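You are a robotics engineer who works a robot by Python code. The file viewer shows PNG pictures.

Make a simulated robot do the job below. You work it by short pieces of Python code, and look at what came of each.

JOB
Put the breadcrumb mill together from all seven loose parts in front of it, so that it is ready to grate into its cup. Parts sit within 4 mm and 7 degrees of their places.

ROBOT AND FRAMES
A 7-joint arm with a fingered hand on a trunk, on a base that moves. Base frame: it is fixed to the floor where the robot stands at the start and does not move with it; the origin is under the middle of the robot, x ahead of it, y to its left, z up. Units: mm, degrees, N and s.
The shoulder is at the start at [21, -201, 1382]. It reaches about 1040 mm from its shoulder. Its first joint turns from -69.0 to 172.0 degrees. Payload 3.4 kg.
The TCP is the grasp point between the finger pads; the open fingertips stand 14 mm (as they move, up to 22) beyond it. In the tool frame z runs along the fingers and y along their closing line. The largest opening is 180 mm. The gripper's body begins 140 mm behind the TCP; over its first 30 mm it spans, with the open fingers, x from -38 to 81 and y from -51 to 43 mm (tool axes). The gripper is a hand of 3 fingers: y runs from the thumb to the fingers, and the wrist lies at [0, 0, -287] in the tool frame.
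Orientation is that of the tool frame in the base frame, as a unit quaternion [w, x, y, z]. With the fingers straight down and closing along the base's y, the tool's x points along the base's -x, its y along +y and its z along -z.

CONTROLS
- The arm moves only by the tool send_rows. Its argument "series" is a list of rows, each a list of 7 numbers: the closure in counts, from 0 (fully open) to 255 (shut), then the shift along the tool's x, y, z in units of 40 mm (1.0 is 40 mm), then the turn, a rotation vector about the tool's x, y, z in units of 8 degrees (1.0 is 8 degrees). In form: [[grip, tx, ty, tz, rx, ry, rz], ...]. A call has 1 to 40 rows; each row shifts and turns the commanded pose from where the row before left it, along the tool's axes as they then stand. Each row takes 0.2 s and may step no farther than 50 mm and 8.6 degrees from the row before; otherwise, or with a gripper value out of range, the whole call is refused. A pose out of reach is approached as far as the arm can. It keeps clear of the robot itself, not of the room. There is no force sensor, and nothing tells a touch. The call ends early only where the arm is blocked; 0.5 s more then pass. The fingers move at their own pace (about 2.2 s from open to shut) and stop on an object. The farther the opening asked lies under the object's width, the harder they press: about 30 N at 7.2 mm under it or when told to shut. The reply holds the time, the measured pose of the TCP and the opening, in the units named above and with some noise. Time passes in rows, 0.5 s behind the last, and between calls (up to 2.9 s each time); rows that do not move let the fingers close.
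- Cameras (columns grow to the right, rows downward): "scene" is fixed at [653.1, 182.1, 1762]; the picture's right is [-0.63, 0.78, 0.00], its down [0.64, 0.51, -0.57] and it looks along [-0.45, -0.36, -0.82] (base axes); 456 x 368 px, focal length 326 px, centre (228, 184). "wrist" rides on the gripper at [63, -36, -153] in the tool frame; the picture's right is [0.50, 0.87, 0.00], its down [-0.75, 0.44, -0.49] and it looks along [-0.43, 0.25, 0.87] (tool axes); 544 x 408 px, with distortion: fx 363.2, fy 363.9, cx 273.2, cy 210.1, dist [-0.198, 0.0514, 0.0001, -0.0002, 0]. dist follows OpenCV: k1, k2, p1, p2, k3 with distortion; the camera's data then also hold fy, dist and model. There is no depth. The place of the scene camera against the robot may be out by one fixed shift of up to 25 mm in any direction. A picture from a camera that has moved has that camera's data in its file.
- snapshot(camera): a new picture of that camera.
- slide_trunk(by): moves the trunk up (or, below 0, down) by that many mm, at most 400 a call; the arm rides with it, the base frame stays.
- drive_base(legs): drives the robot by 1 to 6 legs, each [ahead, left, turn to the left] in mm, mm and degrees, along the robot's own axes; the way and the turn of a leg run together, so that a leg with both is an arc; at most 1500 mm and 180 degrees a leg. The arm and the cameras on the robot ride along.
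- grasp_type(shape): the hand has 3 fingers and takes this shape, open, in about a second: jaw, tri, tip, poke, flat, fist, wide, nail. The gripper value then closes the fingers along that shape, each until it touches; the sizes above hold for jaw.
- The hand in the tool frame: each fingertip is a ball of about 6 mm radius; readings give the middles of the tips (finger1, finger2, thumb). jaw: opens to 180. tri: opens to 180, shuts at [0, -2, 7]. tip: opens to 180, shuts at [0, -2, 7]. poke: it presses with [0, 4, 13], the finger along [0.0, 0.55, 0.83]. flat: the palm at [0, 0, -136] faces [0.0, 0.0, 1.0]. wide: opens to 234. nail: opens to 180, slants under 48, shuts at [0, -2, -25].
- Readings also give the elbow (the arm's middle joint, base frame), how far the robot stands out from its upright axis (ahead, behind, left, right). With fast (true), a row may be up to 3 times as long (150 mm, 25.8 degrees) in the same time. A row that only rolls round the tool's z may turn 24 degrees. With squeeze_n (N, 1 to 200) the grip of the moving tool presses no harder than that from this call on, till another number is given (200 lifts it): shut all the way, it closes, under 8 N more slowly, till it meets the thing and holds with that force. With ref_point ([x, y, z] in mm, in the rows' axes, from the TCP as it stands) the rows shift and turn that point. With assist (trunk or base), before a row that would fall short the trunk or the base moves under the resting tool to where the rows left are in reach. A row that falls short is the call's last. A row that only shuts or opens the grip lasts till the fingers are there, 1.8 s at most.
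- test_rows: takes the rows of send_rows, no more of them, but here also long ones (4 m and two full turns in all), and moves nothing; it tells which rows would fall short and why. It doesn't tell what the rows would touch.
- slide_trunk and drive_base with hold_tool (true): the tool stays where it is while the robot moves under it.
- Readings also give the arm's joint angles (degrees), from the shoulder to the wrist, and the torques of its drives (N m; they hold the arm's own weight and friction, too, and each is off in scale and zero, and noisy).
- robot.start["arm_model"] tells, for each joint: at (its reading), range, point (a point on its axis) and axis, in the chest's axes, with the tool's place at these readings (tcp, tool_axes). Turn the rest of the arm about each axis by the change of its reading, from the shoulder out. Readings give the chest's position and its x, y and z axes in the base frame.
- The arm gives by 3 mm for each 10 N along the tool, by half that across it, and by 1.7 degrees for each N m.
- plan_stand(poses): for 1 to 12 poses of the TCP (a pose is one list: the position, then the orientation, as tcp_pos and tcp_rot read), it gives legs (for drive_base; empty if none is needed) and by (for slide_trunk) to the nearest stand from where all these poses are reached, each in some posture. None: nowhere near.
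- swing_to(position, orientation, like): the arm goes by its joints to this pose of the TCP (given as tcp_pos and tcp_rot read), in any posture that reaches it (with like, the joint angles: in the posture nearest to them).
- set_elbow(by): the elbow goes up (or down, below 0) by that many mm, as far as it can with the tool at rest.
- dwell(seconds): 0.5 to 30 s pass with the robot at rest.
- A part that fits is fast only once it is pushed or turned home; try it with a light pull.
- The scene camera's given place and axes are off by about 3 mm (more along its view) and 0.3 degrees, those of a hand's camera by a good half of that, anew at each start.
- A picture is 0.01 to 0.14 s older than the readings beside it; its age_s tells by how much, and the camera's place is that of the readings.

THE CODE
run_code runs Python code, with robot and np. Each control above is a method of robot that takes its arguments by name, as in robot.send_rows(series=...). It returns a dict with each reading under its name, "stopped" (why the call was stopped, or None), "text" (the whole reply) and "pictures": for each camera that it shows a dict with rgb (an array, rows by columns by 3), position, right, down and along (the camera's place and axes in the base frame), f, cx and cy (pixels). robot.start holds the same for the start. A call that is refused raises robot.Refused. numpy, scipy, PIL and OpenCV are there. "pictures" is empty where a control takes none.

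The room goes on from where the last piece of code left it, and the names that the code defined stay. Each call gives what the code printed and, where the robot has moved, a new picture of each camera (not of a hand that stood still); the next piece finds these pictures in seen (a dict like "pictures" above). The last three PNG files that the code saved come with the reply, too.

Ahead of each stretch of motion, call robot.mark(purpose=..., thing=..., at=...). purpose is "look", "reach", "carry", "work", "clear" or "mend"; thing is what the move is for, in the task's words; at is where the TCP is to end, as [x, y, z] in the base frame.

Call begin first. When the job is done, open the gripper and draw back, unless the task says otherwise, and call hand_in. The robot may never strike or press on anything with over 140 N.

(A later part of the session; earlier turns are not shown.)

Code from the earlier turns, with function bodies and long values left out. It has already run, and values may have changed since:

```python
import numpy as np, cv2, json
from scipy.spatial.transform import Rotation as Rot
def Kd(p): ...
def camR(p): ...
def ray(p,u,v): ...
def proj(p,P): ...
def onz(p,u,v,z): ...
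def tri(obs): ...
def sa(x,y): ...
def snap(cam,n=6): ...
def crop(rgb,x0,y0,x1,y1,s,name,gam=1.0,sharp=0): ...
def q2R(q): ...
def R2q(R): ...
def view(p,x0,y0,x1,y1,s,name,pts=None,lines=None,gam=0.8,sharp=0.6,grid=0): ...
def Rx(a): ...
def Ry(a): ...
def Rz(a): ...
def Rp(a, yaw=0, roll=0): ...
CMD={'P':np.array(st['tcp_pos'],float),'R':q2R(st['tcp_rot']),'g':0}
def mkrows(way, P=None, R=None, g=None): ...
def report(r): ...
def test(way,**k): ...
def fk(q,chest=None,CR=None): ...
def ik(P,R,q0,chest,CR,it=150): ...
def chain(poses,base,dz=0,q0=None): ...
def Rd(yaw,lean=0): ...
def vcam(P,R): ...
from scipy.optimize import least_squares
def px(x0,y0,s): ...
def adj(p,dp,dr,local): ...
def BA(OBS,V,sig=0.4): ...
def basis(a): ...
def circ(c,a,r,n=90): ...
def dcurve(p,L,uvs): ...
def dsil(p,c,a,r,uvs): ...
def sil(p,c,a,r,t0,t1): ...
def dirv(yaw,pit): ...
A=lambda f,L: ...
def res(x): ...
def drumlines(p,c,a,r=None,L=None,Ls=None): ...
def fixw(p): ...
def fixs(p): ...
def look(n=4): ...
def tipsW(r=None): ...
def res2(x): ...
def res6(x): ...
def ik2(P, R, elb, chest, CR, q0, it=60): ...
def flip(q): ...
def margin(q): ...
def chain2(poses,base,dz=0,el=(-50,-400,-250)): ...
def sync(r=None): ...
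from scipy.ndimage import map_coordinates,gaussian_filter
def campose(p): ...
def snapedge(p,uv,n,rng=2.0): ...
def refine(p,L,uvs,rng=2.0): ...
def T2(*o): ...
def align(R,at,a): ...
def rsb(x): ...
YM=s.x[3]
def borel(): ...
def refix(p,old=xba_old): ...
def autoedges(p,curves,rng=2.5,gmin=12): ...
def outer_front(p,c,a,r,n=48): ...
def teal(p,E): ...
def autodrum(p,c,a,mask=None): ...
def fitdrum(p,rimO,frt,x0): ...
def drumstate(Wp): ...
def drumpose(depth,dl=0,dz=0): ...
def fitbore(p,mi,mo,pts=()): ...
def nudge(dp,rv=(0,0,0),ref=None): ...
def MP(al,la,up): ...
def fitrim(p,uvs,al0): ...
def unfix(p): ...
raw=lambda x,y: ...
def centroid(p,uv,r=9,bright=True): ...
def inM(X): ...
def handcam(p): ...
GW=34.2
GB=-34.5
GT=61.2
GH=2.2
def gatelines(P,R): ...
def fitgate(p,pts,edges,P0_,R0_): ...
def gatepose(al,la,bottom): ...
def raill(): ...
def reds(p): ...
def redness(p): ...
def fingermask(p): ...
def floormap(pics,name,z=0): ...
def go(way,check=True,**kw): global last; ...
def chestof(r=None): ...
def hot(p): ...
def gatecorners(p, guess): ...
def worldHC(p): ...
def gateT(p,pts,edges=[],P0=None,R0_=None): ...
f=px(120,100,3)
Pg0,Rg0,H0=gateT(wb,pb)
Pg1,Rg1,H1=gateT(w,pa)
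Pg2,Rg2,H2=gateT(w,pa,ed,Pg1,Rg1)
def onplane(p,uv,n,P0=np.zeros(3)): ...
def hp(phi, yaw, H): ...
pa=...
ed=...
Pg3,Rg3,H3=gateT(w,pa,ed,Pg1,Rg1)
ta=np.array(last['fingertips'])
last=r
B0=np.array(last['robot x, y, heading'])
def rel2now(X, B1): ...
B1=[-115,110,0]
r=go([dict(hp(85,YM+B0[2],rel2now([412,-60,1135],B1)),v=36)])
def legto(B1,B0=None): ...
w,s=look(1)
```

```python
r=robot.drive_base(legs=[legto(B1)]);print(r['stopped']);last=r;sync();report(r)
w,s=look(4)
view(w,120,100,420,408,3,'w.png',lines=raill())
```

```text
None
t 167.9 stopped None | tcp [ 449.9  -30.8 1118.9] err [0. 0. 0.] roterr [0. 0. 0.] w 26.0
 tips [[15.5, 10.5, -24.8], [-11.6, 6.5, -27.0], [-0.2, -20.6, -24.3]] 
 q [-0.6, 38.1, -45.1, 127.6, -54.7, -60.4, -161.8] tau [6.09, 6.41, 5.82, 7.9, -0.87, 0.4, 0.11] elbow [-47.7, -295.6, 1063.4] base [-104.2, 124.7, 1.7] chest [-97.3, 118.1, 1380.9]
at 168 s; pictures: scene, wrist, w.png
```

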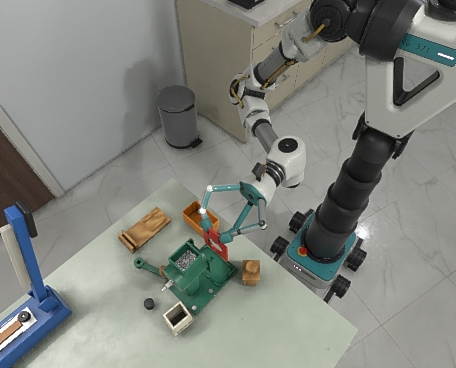

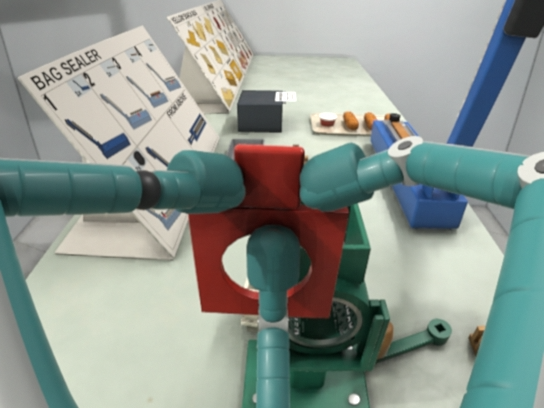

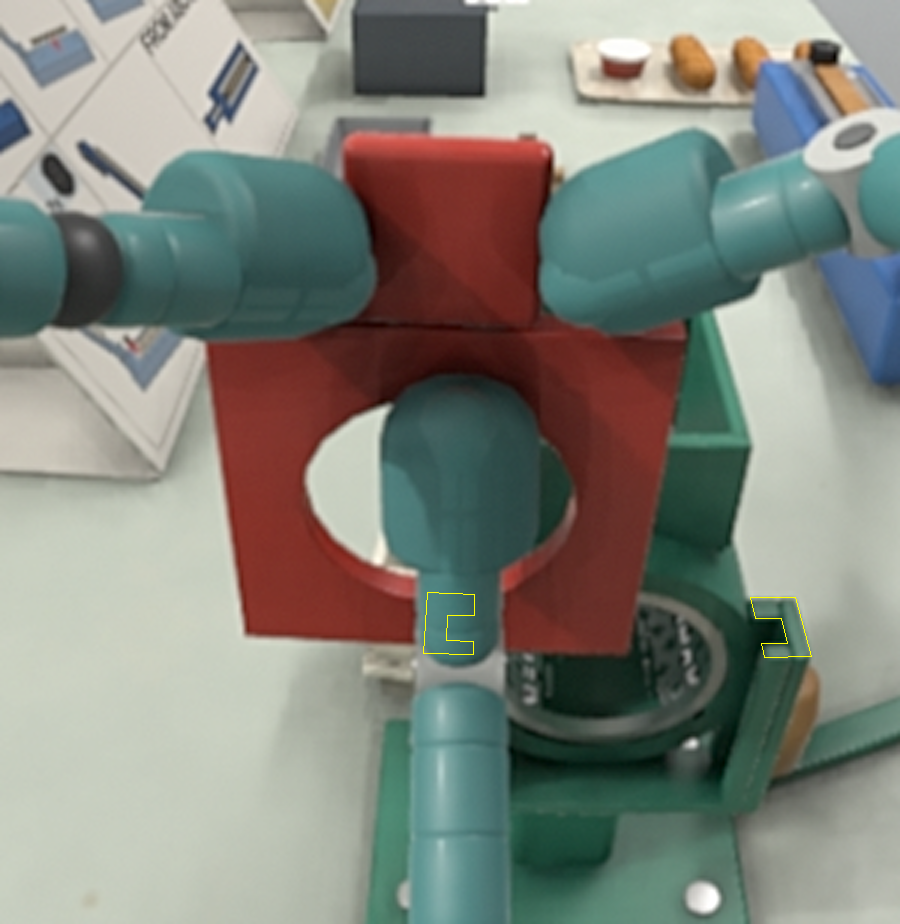

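```python
def subedge(p,a,b,ts,chan=None,half=3.5):
    im=p['rgb'].astype(float);red=im[:,:,0]-im[:,:,1] if chan is None else chan(im)
    a=np.array(a,float);b=np.array(b,float);d=(b-a)/np.linalg.norm(b-a);nr=np.array([-d[1],d[0]]);P=[]
    for t in ts:
        c=a+(b-a)*t;s_=np.arange(-half,half+.01,0.1);v=map_coordinates(red,[c[1]+s_*nr[1],c[0]+s_*nr[0]],order=1);g=np.abs(np.gradient(v))**2
        P.append(c+nr*(g*s_).sum()/g.sum())
    return np.array(P)
def gatefit2(w,bl,br,tl,tr,tabl,tabr,P0,R0_):
    L=subedge(w,bl,tl,np.linspace(.08,.9,10));Rr=subedge(w,br,tr,np.linspace(.08,.9,10));Bt=subedge(w,bl,br,np.r_[np.linspace(.05,.35,5),np.linspace(.75,.95,5)])
    T=subedge(w,tabl,tabr,np.linspace(.2,.8,6))
    ed=[(([GH,-GW,GB],[GH,-GW,34.5]),L),(([GH,GW,GB],[GH,GW,34.5]),Rr),(([GH,-GW,GB],[GH,GW,GB]),Bt),(([-GH+.3,-13,GT-.2],[-GH+.3,13,GT-.2]),T)]
    return gateT(w,[([GH,GW,34.5],np.array(tr))],ed,P0,R0_)
Pg4,Rg4,H4=gatefit2(w,f(245,634),f(629,654),f(207,345),f(685,337),f(345,131),f(551,141),Pg3,Rg3)
ta=np.array(last['fingertips'])
print(Pg4,Rg4);print((ta-Pg4)@Rg4)
Hw,Pc,Rc=worldHC(w)
Mrot=Rz(YM)
print('gate in mill',inM(Pc+Rc@Pg4),'\n',Mrot.T@Rc@Rg4)
view(H4,120,100,420,408,3,'a.png',lines=gatelines(Pg4,Rg4))
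view(Hw,240,260,420,408,6,'b.png',lines=raill())
```

```text
[-1.1 -0.4 -8.  -4.8 -8.2  0.8] [ 0.7 -0.2 -0.1 -0.1 -0.  -0.  -0.  -0.1  0.1 -0.   0.   0.1  0.   0.3  0.   0.  -0.1 -0.2  0.  -0.1 -0.  -0.3 -0.4  0.  -0.1  0.1  0.1  0.1 -0.1 -0.  -0.1
  0.2  0.1  0.2 -0.1 -0.   0.1 -0. ]
[-31.7  15.3 -15.1] [[-0.1  0.5  0.9]
 [-0.   0.9 -0.5]
 [-1.  -0.  -0.1]]
[[  5.1  18.7  44.4]
 [  9.9   2.4  22.8]
 [  6.1 -16.2  45.5]]
gate in mill [[-24.9  34.8  75.6]] 
 [[-1. -0.  0.]
 [ 0. -1. -0.]
 [ 0. -0.  1.]]
at 168 s; pictures: a.png, b.png
```

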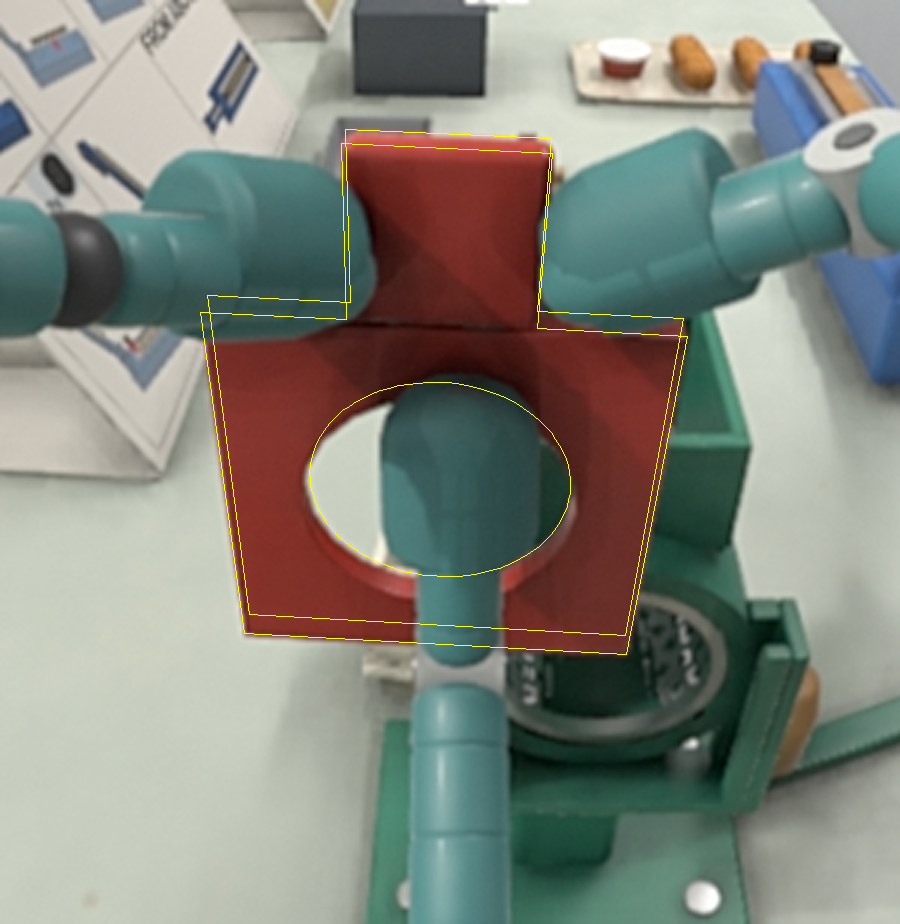

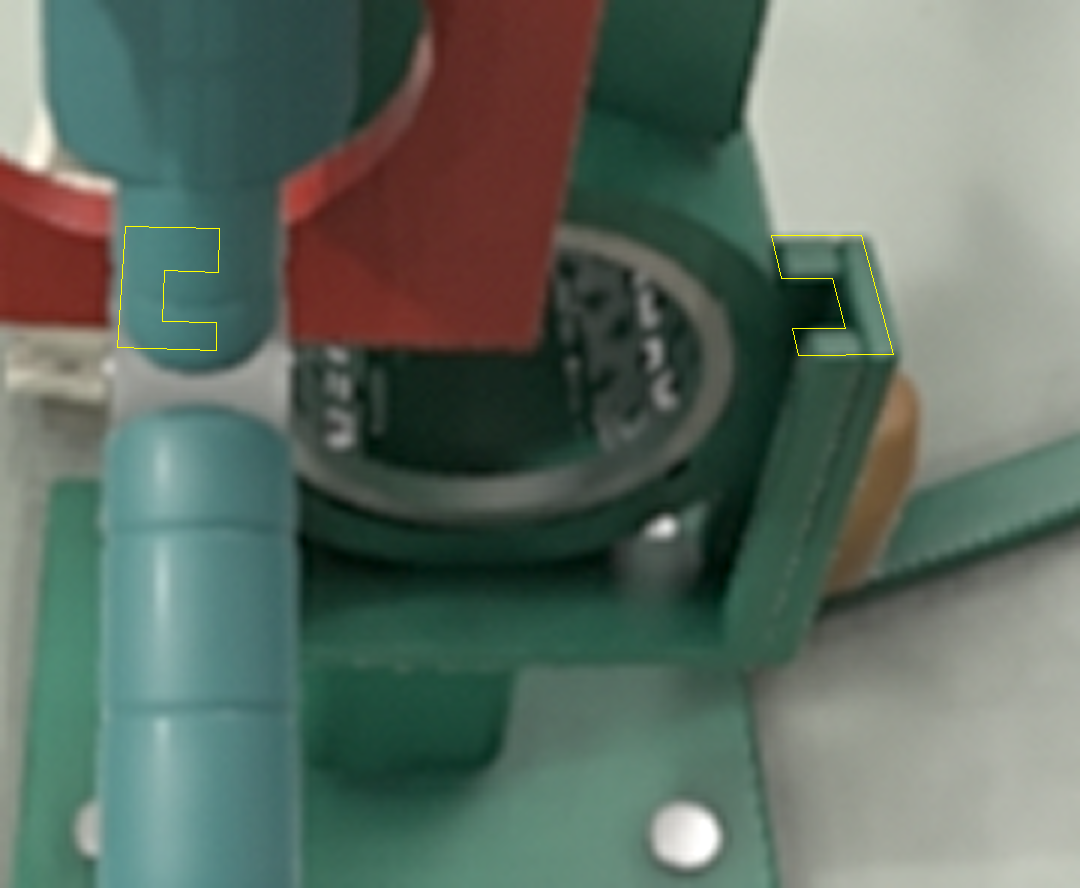

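```python
np.set_printoptions(precision=2,suppress=True)
Rgm=Rz(YM)@np.diag([-1.,-1,1])   # gate frame when in the slot
def gaterr(Pg,Rg,P,R):
    Rw=R@Rg;X=P+R@Pg
    rv=np.degrees(Rot.from_matrix(Rz(YM).T@Rw@Rgm.T@Rz(YM)).as_rotvec())
    print('gate centre',inM(X)[0],'rot(along,lat,up)',rv,'bottom corners',inM(X+Rw@np.array([0,-GW,GB]))[0],inM(X+Rw@np.array([0,GW,GB]))[0])
    return rv
gaterr(Pg4,Rg4,Pc,Rc)
gaterr(Pg4,Rg4,CMD['P'],CMD['R'])
for nm,(a,b) in dict(g0=(Pg0,Rg0),g1=(Pg1,Rg1),g2=(Pg2,Rg2),g3=(Pg3,Rg3),g4=(Pg4,Rg4)).items():
    print(nm,'tab top',a+b@np.array([0,0,GT]),'shoulder',a+b@np.array([0,0,34.5]),'y',b[:,1])
```

```text
gate centre [-24.86  34.83  75.62] rot(along,lat,up) [ 1.12  0.02 -1.1 ] bottom corners [-24.21  69.69  41.8 ] [-25.52   1.31  40.46]
gate centre [-23.38  33.28  74.9 ] rot(along,lat,up) [ 0.96  0.1  -1.12] bottom corners [-22.76  68.05  40.97] [-24.11  -0.33  39.83]
g0 tab top [ 20.11 -12.67 -22.75] shoulder [ -2.46   1.59 -22.72] y [ 0.53  0.85 -0.  ]
g1 tab top [ 20.8  -13.82 -21.37] shoulder [ -1.67  -0.3  -16.36] y [ 0.5   0.86 -0.06]
g2 tab top [ 20.66 -13.16 -24.05] shoulder [ -0.59  -0.73 -13.71] y [ 0.49  0.87 -0.05]
g3 tab top [ 21.03 -13.44 -22.25] shoulder [ -1.5   -0.73 -15.64] y [ 0.48  0.88 -0.04]
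g4 tab top [ 21.79 -13.9  -20.31] shoulder [ -1.56  -1.15 -18.05] y [ 0.48  0.88 -0.05]
at 168 s; pictures: none, as the robot has not moved
```

```python
def gpose(a,l,u,Pg,Rg):
    R=Rgm@Rg.T
    return dict(P=MP(a,l,u)-R@Pg,R=R)
t=gpose(-4.4,0,60,Pg4,Rg4)
robot.mark(purpose='carry',thing='red gate',at=[float(x) for x in gpose(-4.4,0,0,Pg4,Rg4)['P']])
r=go([dict(gpose(-6,2,66,Pg4,Rg4),n=3),dict(t,n=2)])
w,s=look(4)
Hw,Pc,Rc=worldHC(w)
view(Hw,170,240,370,380,5,'b.png',lines=raill()+gatelines(Pc+Rc@Pg4,Rc@Rg4))
view(Hw,170,240,370,380,5,'c.png')
gaterr(Pg4,Rg4,Pc,Rc)
```

```text
t 169.5 stopped None | tcp [ 467.8  -66.4 1102.6] err [ 1.06 -2.09 -1.46] roterr [ 0.1  -0.02 -0.18] w 26.0
 tips [[15.5, 10.5, -24.8], [-11.6, 6.5, -27.0], [-0.2, -20.6, -24.3]] 
 q [-1.7, 43.5, -41.4, 124.2, -54.0, -54.7, -155.7] tau [6.49, 7.7, 6.1, 7.8, -0.84, 0.14, 0.1] elbow [-49.8, -324.9, 1085.3] base [-104.2, 124.7, 1.7] chest [-97.2, 117.8, 1380.8]
gate centre [-4.48 -0.06 57.74] rot(along,lat,up) [ 0.17 -0.08 -0.31] bottom corners [-4.24 34.24 23.34] [ -4.61 -34.16  23.14]
at 170 s; pictures: scene, wrist, b.png, c.png
```

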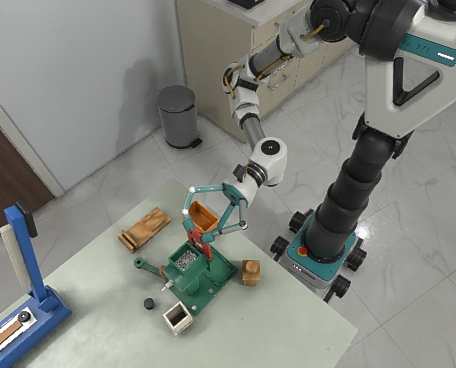

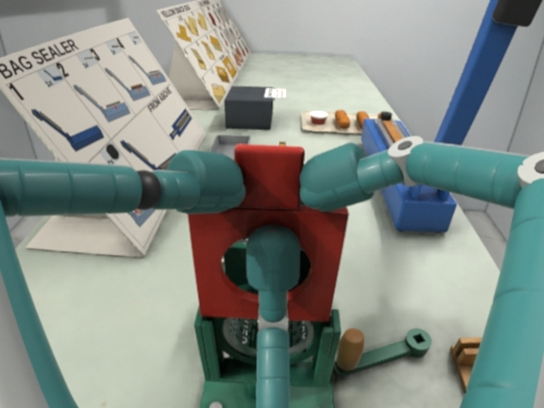

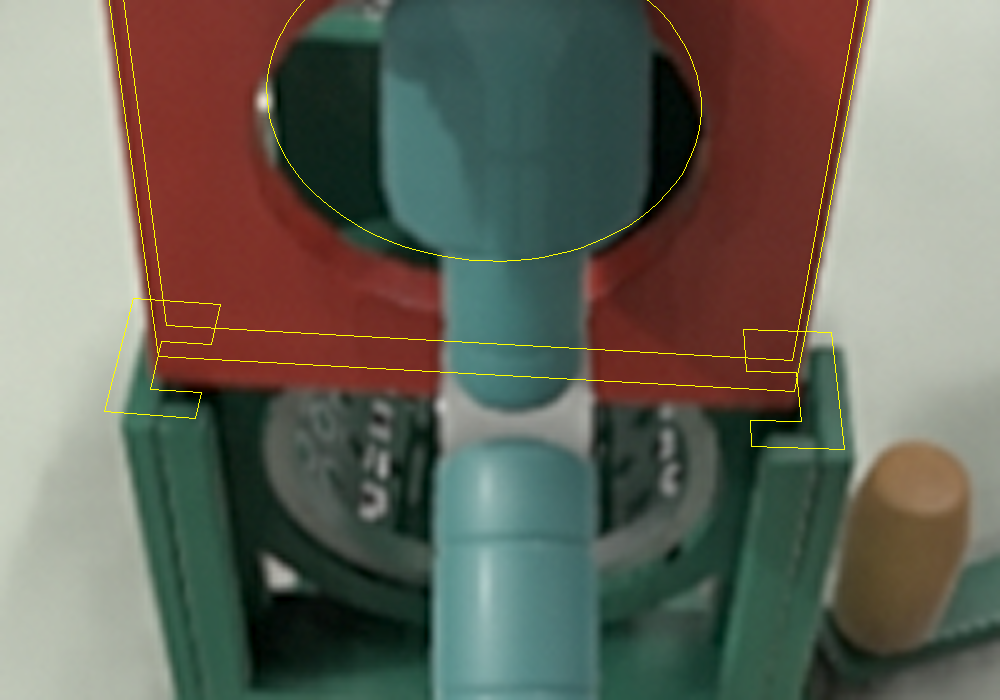

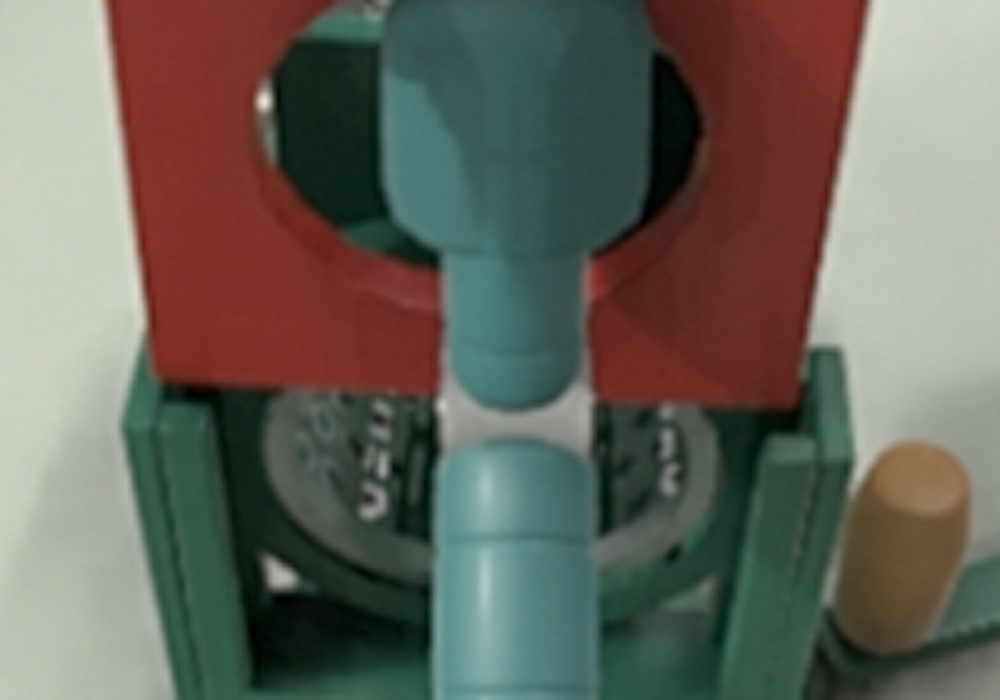

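```python
f5=px(170,240,5)
Pg5,Rg5,H5=gatefit2(w,f5(154,379),f5(800,409),f(210,345),f(682,337),f(345,131),f(551,141),Pg4,Rg4)
print(Pg5,Rg5);print((np.array(last['fingertips'])-Pg5)@Rg5)
def railfit(Hw,obs):
    def rs(x):
        return np.concatenate([proj(Hw,MP(*X)+Rz(YM)@x[:3])[0]-np.array(uv) for X,uv in obs])
    s_=least_squares(rs,np.zeros(3));print('rail shift',s_.x,s_.fun.round(1));return s_.x
obs=[((-11.3,39.7,19.3),f5(122,427)),((-11.3,-39.7,19.3),f5(853,461)),((5,-39.7,19.3),f5(841,350)),((-7.8,29.7,19.3),f5(212,407)),((-7.8,35.3,19.3),f5(162,404)),((-7.8,-29.7,19.3),f5(765,436)),((-7.8,-35.3,19.3),f5(815,437)),((-11.3,-29.7,19.3),f5(767,458))]
dx=railfit(Hw,obs)
gaterr(Pg5,Rg5,Pc-Rz(YM)@dx,Rc)
view(Hw,170,130,370,380,4,'b.png',lines=[L+Rz(YM)@dx for L in raill()]+gatelines(Pc+Rc@Pg5,Rc@Rg5))
```

```text
[-0.8   0.26 -0.5  -0.47 -2.67  0.07] [ 0.8 -0.8 -0.1 -0.3 -0.1  0.  -0.   0.   0.  -0.1 -0.   0.1 -0.1  0.2  0.3  0.2  0.1 -0.1 -0.2 -0.2 -0.1 -0.2 -0.5 -0.3 -0.   0.1  0.3 -0.   0.3  0.2 -0.
 -0.2  0.1  0.1 -0.  -0.   0.6 -0.1]
[-32.54  15.59 -15.64] [[-0.05  0.48  0.88]
 [-0.01  0.88 -0.48]
 [-1.   -0.03 -0.04]]
[[  6.8   18.68  44.97]
 [ 10.38   2.34  23.17]
 [  7.35 -16.14  45.99]]
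rail shift [-0.56 -1.48 -1.69] [-0.7 -0.1  0.8  0.5  0.3 -0.7  0.6  0.1  0.5 -0.  -0.6 -0.3 -0.3 -0.2 -0.6  0.6]
gate centre [-4.49  1.55 58.65] rot(along,lat,up) [0.2  2.49 0.55] bottom corners [-6.31 35.86 24.3 ] [ -5.67 -32.53  24.06]
at 170 s; pictures: b.png
```

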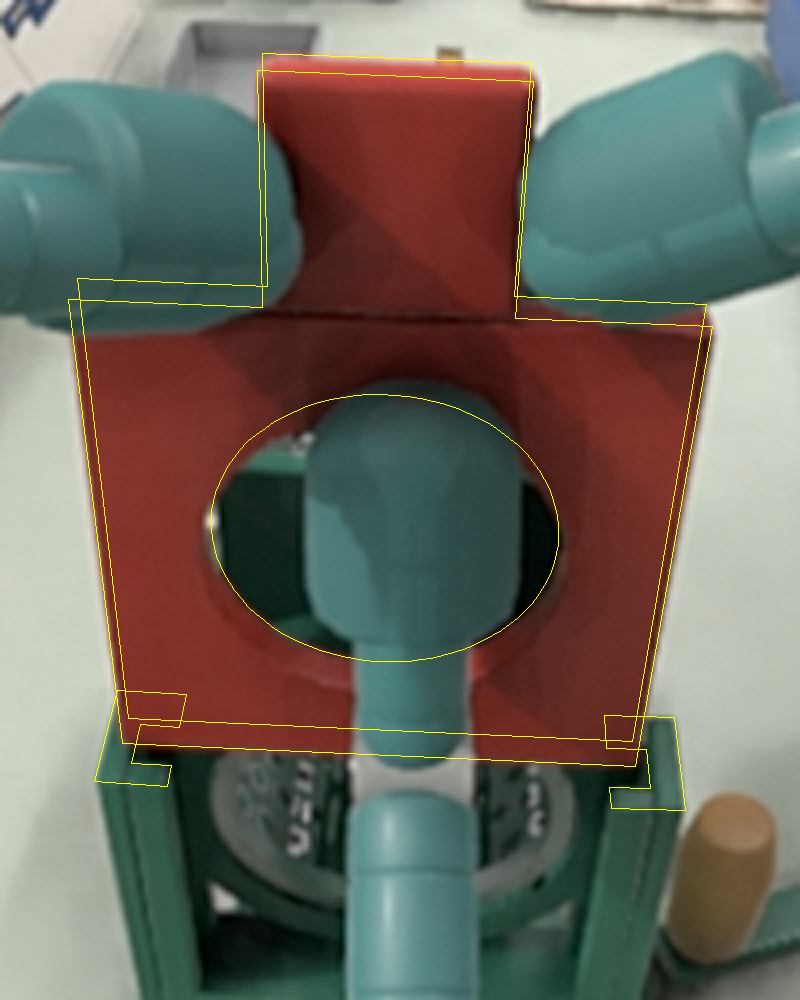

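```python
r=go([dict(nudge(Rz(YM)@np.array([1.7,-1.6,-3.0]),rv=(0,0,-0.4),ref=Pg5),n=2)])
def gatecheck(bl,br,Pg,Rg,obs=None):
    w,s=look(4)
    Hw,Pc,Rc=worldHC(w)
    view(Hw,170,240,370,380,5,'c.png')
    return w,s,Hw,Pc,Rc
w,s,Hw,Pc,Rc=gatecheck(0,0,0,0)
```

```text
t 170.3 stopped None | tcp [ 467.9  -66.6 1100.2] err [-0.41 -0.45 -0.86] roterr [0.09 0.02 0.06] w 26.0
 tips [[15.5, 10.5, -24.8], [-11.6, 6.5, -27.0], [-0.2, -20.6, -24.3]] 
 q [-1.8, 43.5, -41.2, 123.7, -54.3, -54.4, -155.2] tau [5.87, 8.06, 6.46, 7.41, -0.95, 0.22, 0.08] elbow [-49.8, -324.9, 1085.3] base [-104.2, 124.7, 1.7] chest [-97.1, 117.8, 1380.8]
at 170 s; pictures: scene, wrist, c.png
```

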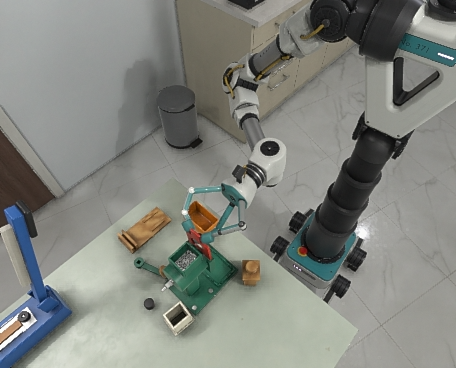

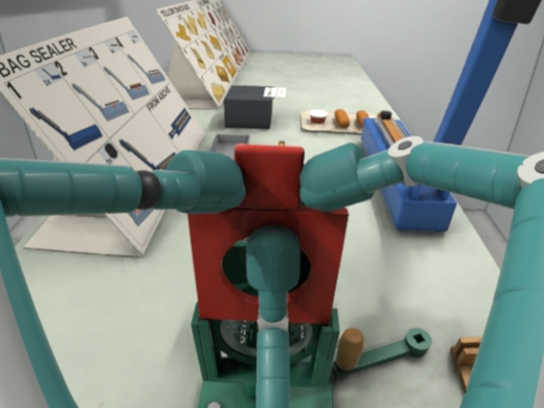

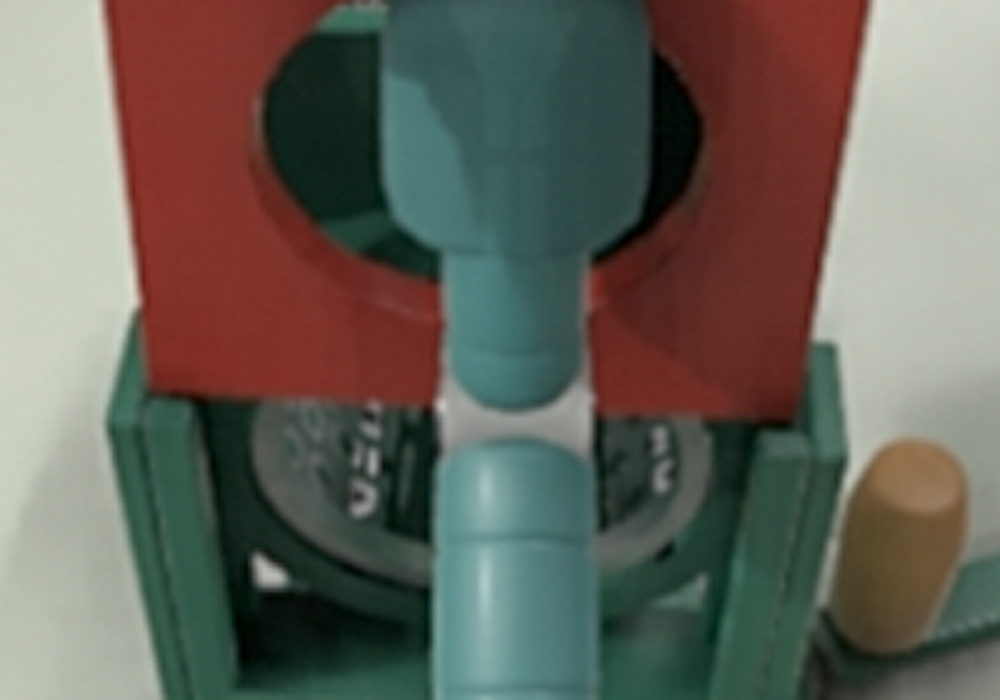

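```python
Pg6,Rg6,H6=gatefit2(w,f5(148,389),f5(798,419),f(210,345),f(682,337),f(345,131),f(551,141),Pg5,Rg5)
print(Pg6,Rg6);print((np.array(last['fingertips'])-Pg6)@Rg6)
obs=[((-11.3,39.7,19.3),f5(108,422)),((-11.3,-39.7,19.3),f5(847,459)),((5,-39.7,19.3),f5(835,345)),((5,39.7,19.3),f5(136,308)),((-7.8,29.7,19.3),f5(197,401)),((-7.8,35.3,19.3),f5(148,399)),((-7.8,-29.7,19.3),f5(760,432)),((-7.8,-35.3,19.3),f5(809,434)),((-11.3,-29.7,19.3),f5(761,455))]
dx=railfit(Hw,obs)
gaterr(Pg6,Rg6,Pc-Rz(YM)@dx,Rc)
view(Hw,185,290,245,335,14,'a.png',gam=0.6)
view(Hw,300,295,360,340,14,'b.png',gam=0.6)
```

```text
[-0.04 -0.05 -1.01 -0.58 -0.93  0.03] [ 0.8 -0.5  0.4 -0.1 -0.2 -0.1 -0.1 -0.1 -0.   0.   0.   0.1 -0.3  0.2  0.3  0.2  0.1 -0.2 -0.2 -0.1 -0.1 -0.1 -0.5 -0.2  0.1  0.2  0.2 -0.   0.3  0.1  0.1
 -0.3  0.1  0.   0.  -0.1  0.4 -0. ]
[-32.57  15.54 -16.65] [[-0.03  0.48  0.88]
 [-0.02  0.88 -0.48]
 [-1.   -0.03 -0.02]]
[[  6.62  18.73  44.81]
 [  9.81   2.38  22.95]
 [  7.24 -16.09  45.84]]
rail shift [-0.14 -2.45 -0.8 ] [-0.8  0.2  0.9  0.1  0.5 -0.7 -0.4  0.   1.   0.5  0.6  0.2 -0.9 -0.3 -0.3 -0.4 -0.7  0.4]
gate centre [-4.22  0.49 56.48] rot(along,lat,up) [0.26 3.61 0.42] bottom corners [-6.64 34.84 22.22] [ -6.15 -33.56  21.89]
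at 170 s; pictures: a.png, b.png
```

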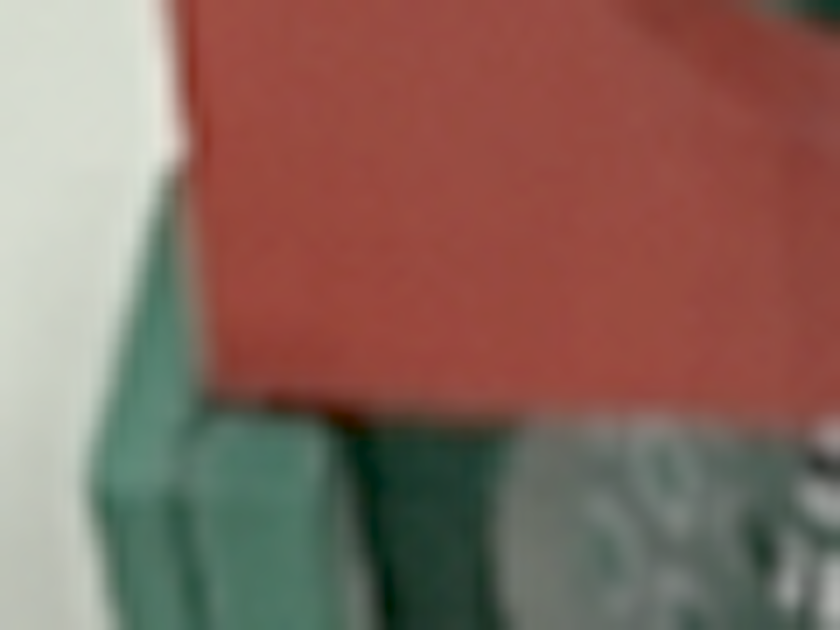

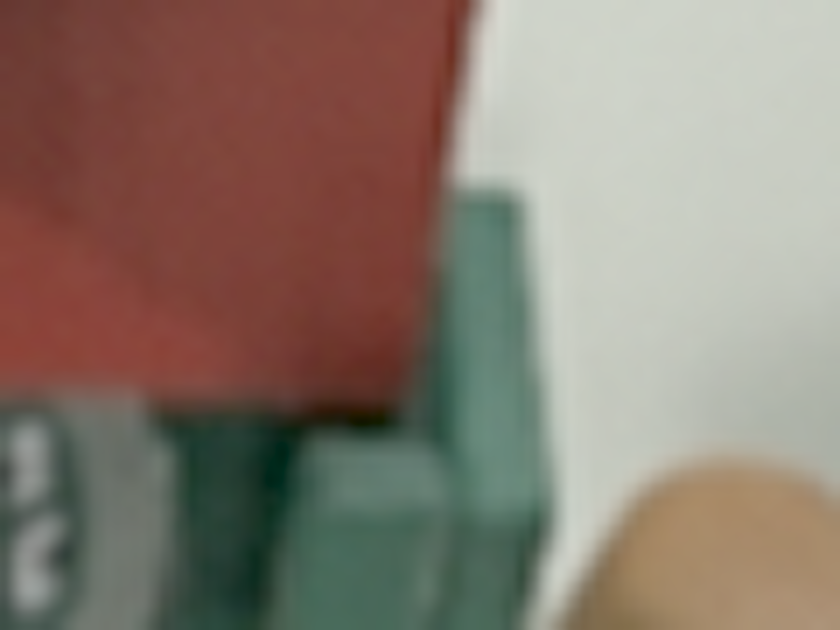

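```python
refb=Pg6+Rg6@np.array([0,0,GB])
r=go([dict(nudge(Rz(YM)@np.array([2.1,-0.6,-0.5]),rv=Rz(YM)@np.array([-0.2,-3.3,-0.3]),ref=refb),n=2)])
w,s,Hw,Pc,Rc=gatecheck(0,0,0,0)
```

```text
t 171.3 stopped None | tcp [ 464.9  -67.  1100.4] err [-1.48 -0.51 -1.31] roterr [0.25 0.04 0.05] w 26.0
 tips [[15.5, 10.5, -24.8], [-11.6, 6.5, -27.0], [-0.2, -20.6, -24.3]] 
 q [-3.1, 42.9, -40.7, 121.5, -60.7, -53.0, -150.6] tau [5.98, 8.0, 5.96, 7.98, -0.81, 0.17, 0.09] elbow [-57.5, -322.3, 1085.1] base [-104.2, 124.7, 1.7] chest [-97.2, 117.8, 1380.8]
at 171 s; pictures: scene, wrist, c.png
```

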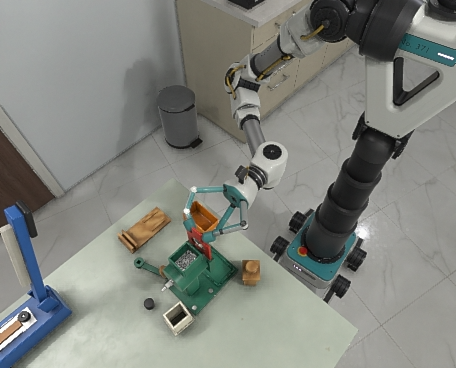

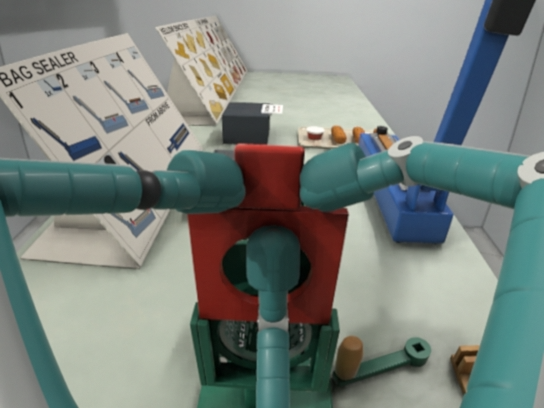

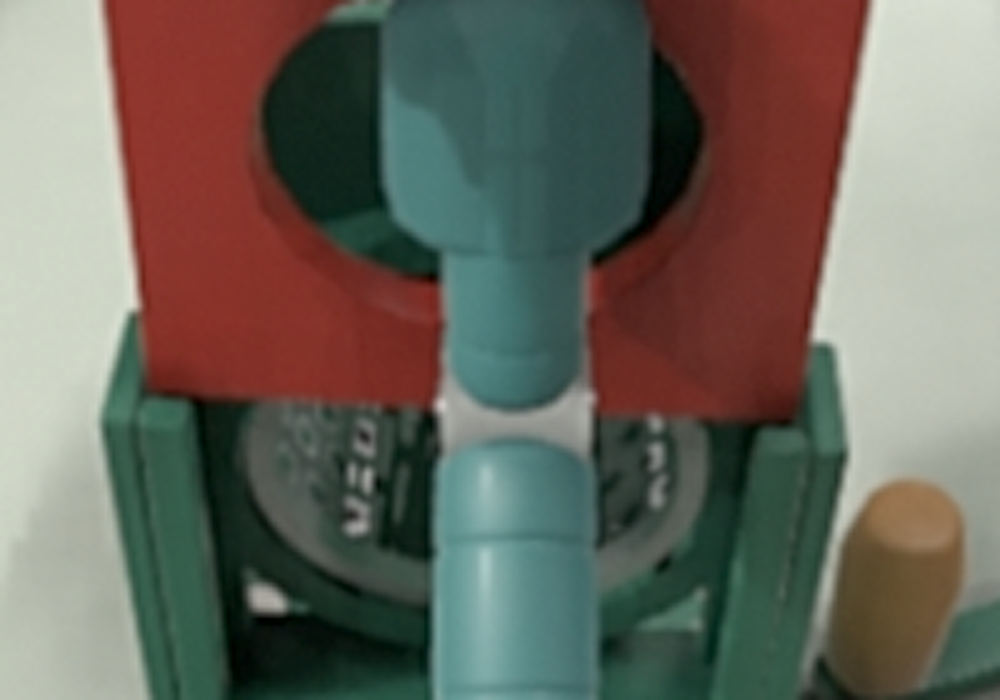

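```python
obs=[((-11.3,39.7,19.3),f5(101,420)),((-11.3,-39.7,19.3),f5(847,454)),((5,-39.7,19.3),f5(833,346)),((5,39.7,19.3),f5(130,311)),((-7.8,29.7,19.3),f5(193,400)),((-7.8,35.3,19.3),f5(143,397)),((-7.8,-29.7,19.3),f5(756,427)),((-7.8,-35.3,19.3),f5(807,429)),((-11.3,-29.7,19.3),f5(757,450))]
dx=railfit(Hw,obs)
gaterr(Pg6,Rg6,Pc-Rz(YM)@dx,Rc);gaterr(Pg6,Rg6,Pc,Rc)
print(inM(Hw['position']))
view(Hw,170,240,370,380,5,'b.png',lines=[L+Rz(YM)@dx for L in raill()]+gatelines(Pc+Rc@Pg6,Rc@Rg6))
```

```text
rail shift [-0.76 -1.62 -1.11] [-0.6 -0.2  0.6  0.3  0.2 -0.7 -0.2 -0.4  0.7  0.2  0.4  0.  -0.5  0.1 -0.3  0.  -0.3  0.6]
gate centre [-5.77  0.21 55.64] rot(along,lat,up) [0.07 0.49 0.24] bottom corners [-6.21 34.46 21.19] [ -5.92 -33.94  21.1 ]
gate centre [-6.53 -1.4  54.54] rot(along,lat,up) [0.07 0.49 0.24] bottom corners [-6.97 32.84 20.08] [ -6.69 -35.56  19.99]
[[-138.75   -6.18  167.56]]
at 171 s; pictures: b.png
```

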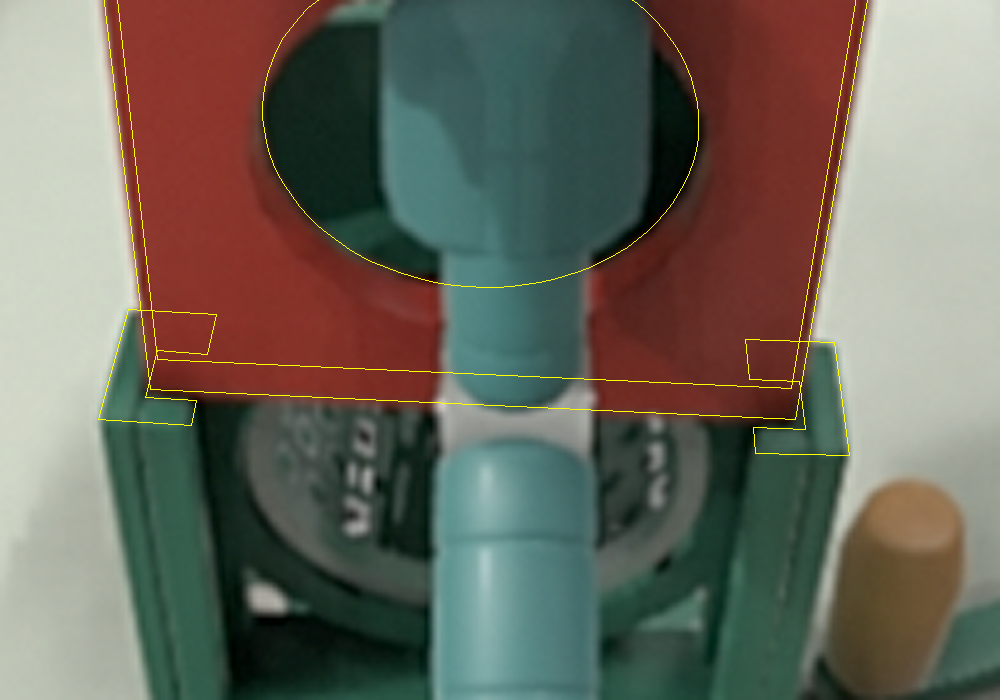

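```python
t1=nudge(Rz(YM)@np.array([1.9,-0.1,0]));t2=dict(P=t1['P']+[0,0,-6],R=t1['R'])
r=go([dict(t1,n=1),dict(t1,n=1),dict(t2,n=3)])
w,s,Hw,Pc,Rc=gatecheck(0,0,0,0)
gaterr(Pg6,Rg6,Pc-Rz(YM)@dx,Rc)
```

```text
t 172.9 stopped None | tcp [ 466.7  -67.9 1095.5] err [-1.57 -1.19 -0.21] roterr [0.25 0.   0.2 ] w 15.7
 tips [[10.8, 5.5, -26.2], [-11.5, 6.2, -24.6], [-0.2, -14.9, -25.1]] 
 q [-3.0, 42.7, -40.6, 120.4, -61.4, -52.5, -149.6] tau [5.54, 7.44, 5.76, 7.89, -0.84, 0.05, 0.15] elbow [-56.8, -320.9, 1082.3] base [-104.2, 124.7, 1.7] chest [-97.2, 117.8, 1380.8]
gate centre [-2.91 -0.73 50.74] rot(along,lat,up) [0.11 0.5  0.12] bottom corners [-3.28 33.54 16.3 ] [ -3.14 -34.86  16.18]
at 173 s; pictures: scene, wrist, c.png
```

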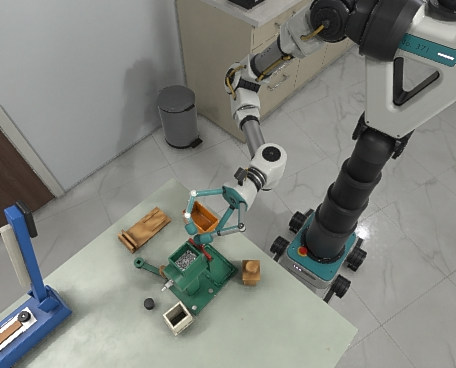

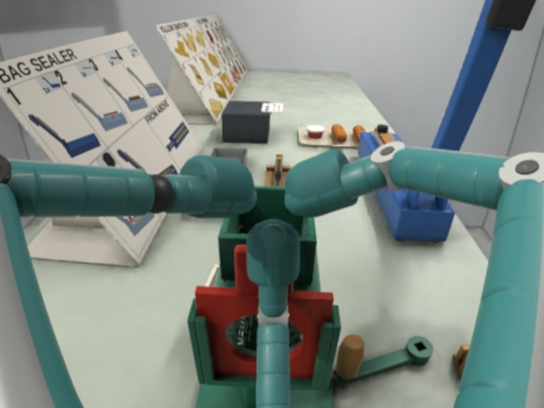

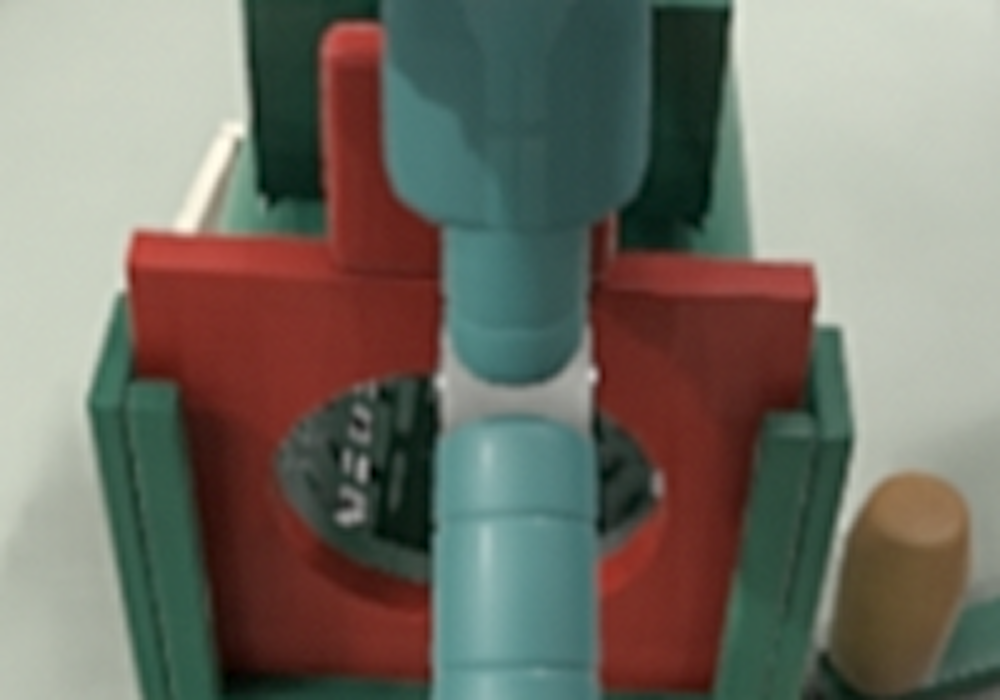

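```python
view(Hw,170,230,370,408,5,'b.png',lines=[L+Rz(YM)@dx for L in raill()]+gatelines(MP(-4.4,0,0)+Rz(YM)@dx,Rgm))
view(s,110,190,280,345,6,'s.png',gam=0.7)
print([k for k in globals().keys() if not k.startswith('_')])
```

```text
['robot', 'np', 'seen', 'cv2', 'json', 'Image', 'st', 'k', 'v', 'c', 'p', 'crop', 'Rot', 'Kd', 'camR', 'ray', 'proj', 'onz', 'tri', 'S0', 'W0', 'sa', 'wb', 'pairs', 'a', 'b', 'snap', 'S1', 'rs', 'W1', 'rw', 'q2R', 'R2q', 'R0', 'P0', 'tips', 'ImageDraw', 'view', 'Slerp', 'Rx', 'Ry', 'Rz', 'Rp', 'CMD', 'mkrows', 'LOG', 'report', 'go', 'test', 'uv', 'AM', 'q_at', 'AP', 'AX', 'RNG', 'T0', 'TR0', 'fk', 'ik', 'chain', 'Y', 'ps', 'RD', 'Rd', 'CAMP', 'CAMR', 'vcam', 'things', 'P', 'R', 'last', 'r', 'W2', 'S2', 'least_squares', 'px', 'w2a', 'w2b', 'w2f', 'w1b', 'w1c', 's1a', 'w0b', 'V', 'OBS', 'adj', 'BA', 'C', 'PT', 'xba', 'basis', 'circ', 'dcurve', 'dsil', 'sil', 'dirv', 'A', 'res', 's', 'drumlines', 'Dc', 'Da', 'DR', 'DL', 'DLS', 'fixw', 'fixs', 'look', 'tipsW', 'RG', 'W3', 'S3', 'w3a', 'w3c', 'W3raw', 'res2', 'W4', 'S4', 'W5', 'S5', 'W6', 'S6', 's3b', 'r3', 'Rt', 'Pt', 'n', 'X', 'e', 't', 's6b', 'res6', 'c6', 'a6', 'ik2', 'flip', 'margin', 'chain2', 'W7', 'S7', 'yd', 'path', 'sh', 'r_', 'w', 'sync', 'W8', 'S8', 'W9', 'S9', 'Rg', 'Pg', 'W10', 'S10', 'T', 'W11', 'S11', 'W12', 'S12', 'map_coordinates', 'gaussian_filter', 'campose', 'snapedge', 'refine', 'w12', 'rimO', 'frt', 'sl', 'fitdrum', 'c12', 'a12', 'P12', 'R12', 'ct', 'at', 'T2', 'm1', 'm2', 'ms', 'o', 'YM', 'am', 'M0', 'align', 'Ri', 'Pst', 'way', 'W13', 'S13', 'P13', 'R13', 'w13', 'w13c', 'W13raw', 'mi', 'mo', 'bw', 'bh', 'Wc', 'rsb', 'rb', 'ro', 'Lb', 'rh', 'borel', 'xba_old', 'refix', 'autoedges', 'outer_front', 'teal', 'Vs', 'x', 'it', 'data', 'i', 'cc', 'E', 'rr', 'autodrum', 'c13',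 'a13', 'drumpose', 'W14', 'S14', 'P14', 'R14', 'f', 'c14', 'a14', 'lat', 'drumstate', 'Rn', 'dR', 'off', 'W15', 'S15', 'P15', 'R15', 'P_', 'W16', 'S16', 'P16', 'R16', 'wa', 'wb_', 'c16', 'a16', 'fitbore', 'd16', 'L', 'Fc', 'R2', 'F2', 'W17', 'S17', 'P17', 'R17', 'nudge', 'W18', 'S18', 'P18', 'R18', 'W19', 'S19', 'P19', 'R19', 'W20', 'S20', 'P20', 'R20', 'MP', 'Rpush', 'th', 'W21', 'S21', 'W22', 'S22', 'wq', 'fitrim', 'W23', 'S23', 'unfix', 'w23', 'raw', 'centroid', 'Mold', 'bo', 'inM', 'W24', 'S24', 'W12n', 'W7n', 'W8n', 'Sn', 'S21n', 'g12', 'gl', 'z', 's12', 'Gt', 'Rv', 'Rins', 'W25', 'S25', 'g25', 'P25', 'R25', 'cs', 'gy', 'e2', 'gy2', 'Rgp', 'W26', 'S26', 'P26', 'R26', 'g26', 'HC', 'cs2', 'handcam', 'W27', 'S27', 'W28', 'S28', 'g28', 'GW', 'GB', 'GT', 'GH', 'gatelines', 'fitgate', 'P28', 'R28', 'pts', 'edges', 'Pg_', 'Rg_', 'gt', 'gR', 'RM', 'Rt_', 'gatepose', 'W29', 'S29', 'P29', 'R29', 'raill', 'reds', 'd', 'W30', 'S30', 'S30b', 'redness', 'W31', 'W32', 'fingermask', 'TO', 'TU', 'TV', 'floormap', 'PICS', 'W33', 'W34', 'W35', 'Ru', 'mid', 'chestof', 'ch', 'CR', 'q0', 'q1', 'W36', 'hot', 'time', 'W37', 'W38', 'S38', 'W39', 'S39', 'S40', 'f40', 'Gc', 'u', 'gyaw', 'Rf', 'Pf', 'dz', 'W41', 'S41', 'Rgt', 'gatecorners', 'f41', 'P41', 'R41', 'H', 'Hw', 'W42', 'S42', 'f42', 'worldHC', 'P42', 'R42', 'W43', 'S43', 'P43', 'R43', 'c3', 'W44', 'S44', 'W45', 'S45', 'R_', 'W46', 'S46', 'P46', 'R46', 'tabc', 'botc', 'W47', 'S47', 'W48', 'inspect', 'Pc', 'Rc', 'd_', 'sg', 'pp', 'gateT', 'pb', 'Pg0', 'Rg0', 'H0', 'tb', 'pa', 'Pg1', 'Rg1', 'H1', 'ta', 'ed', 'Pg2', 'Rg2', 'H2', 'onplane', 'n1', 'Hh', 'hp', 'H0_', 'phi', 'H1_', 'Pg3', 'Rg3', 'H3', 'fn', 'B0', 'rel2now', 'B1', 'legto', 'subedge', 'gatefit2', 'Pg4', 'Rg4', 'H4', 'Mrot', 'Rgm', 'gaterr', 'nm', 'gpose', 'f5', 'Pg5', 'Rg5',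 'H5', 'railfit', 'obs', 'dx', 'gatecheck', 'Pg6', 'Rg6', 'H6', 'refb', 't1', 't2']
at 173 s; pictures: b.png, s.png
```

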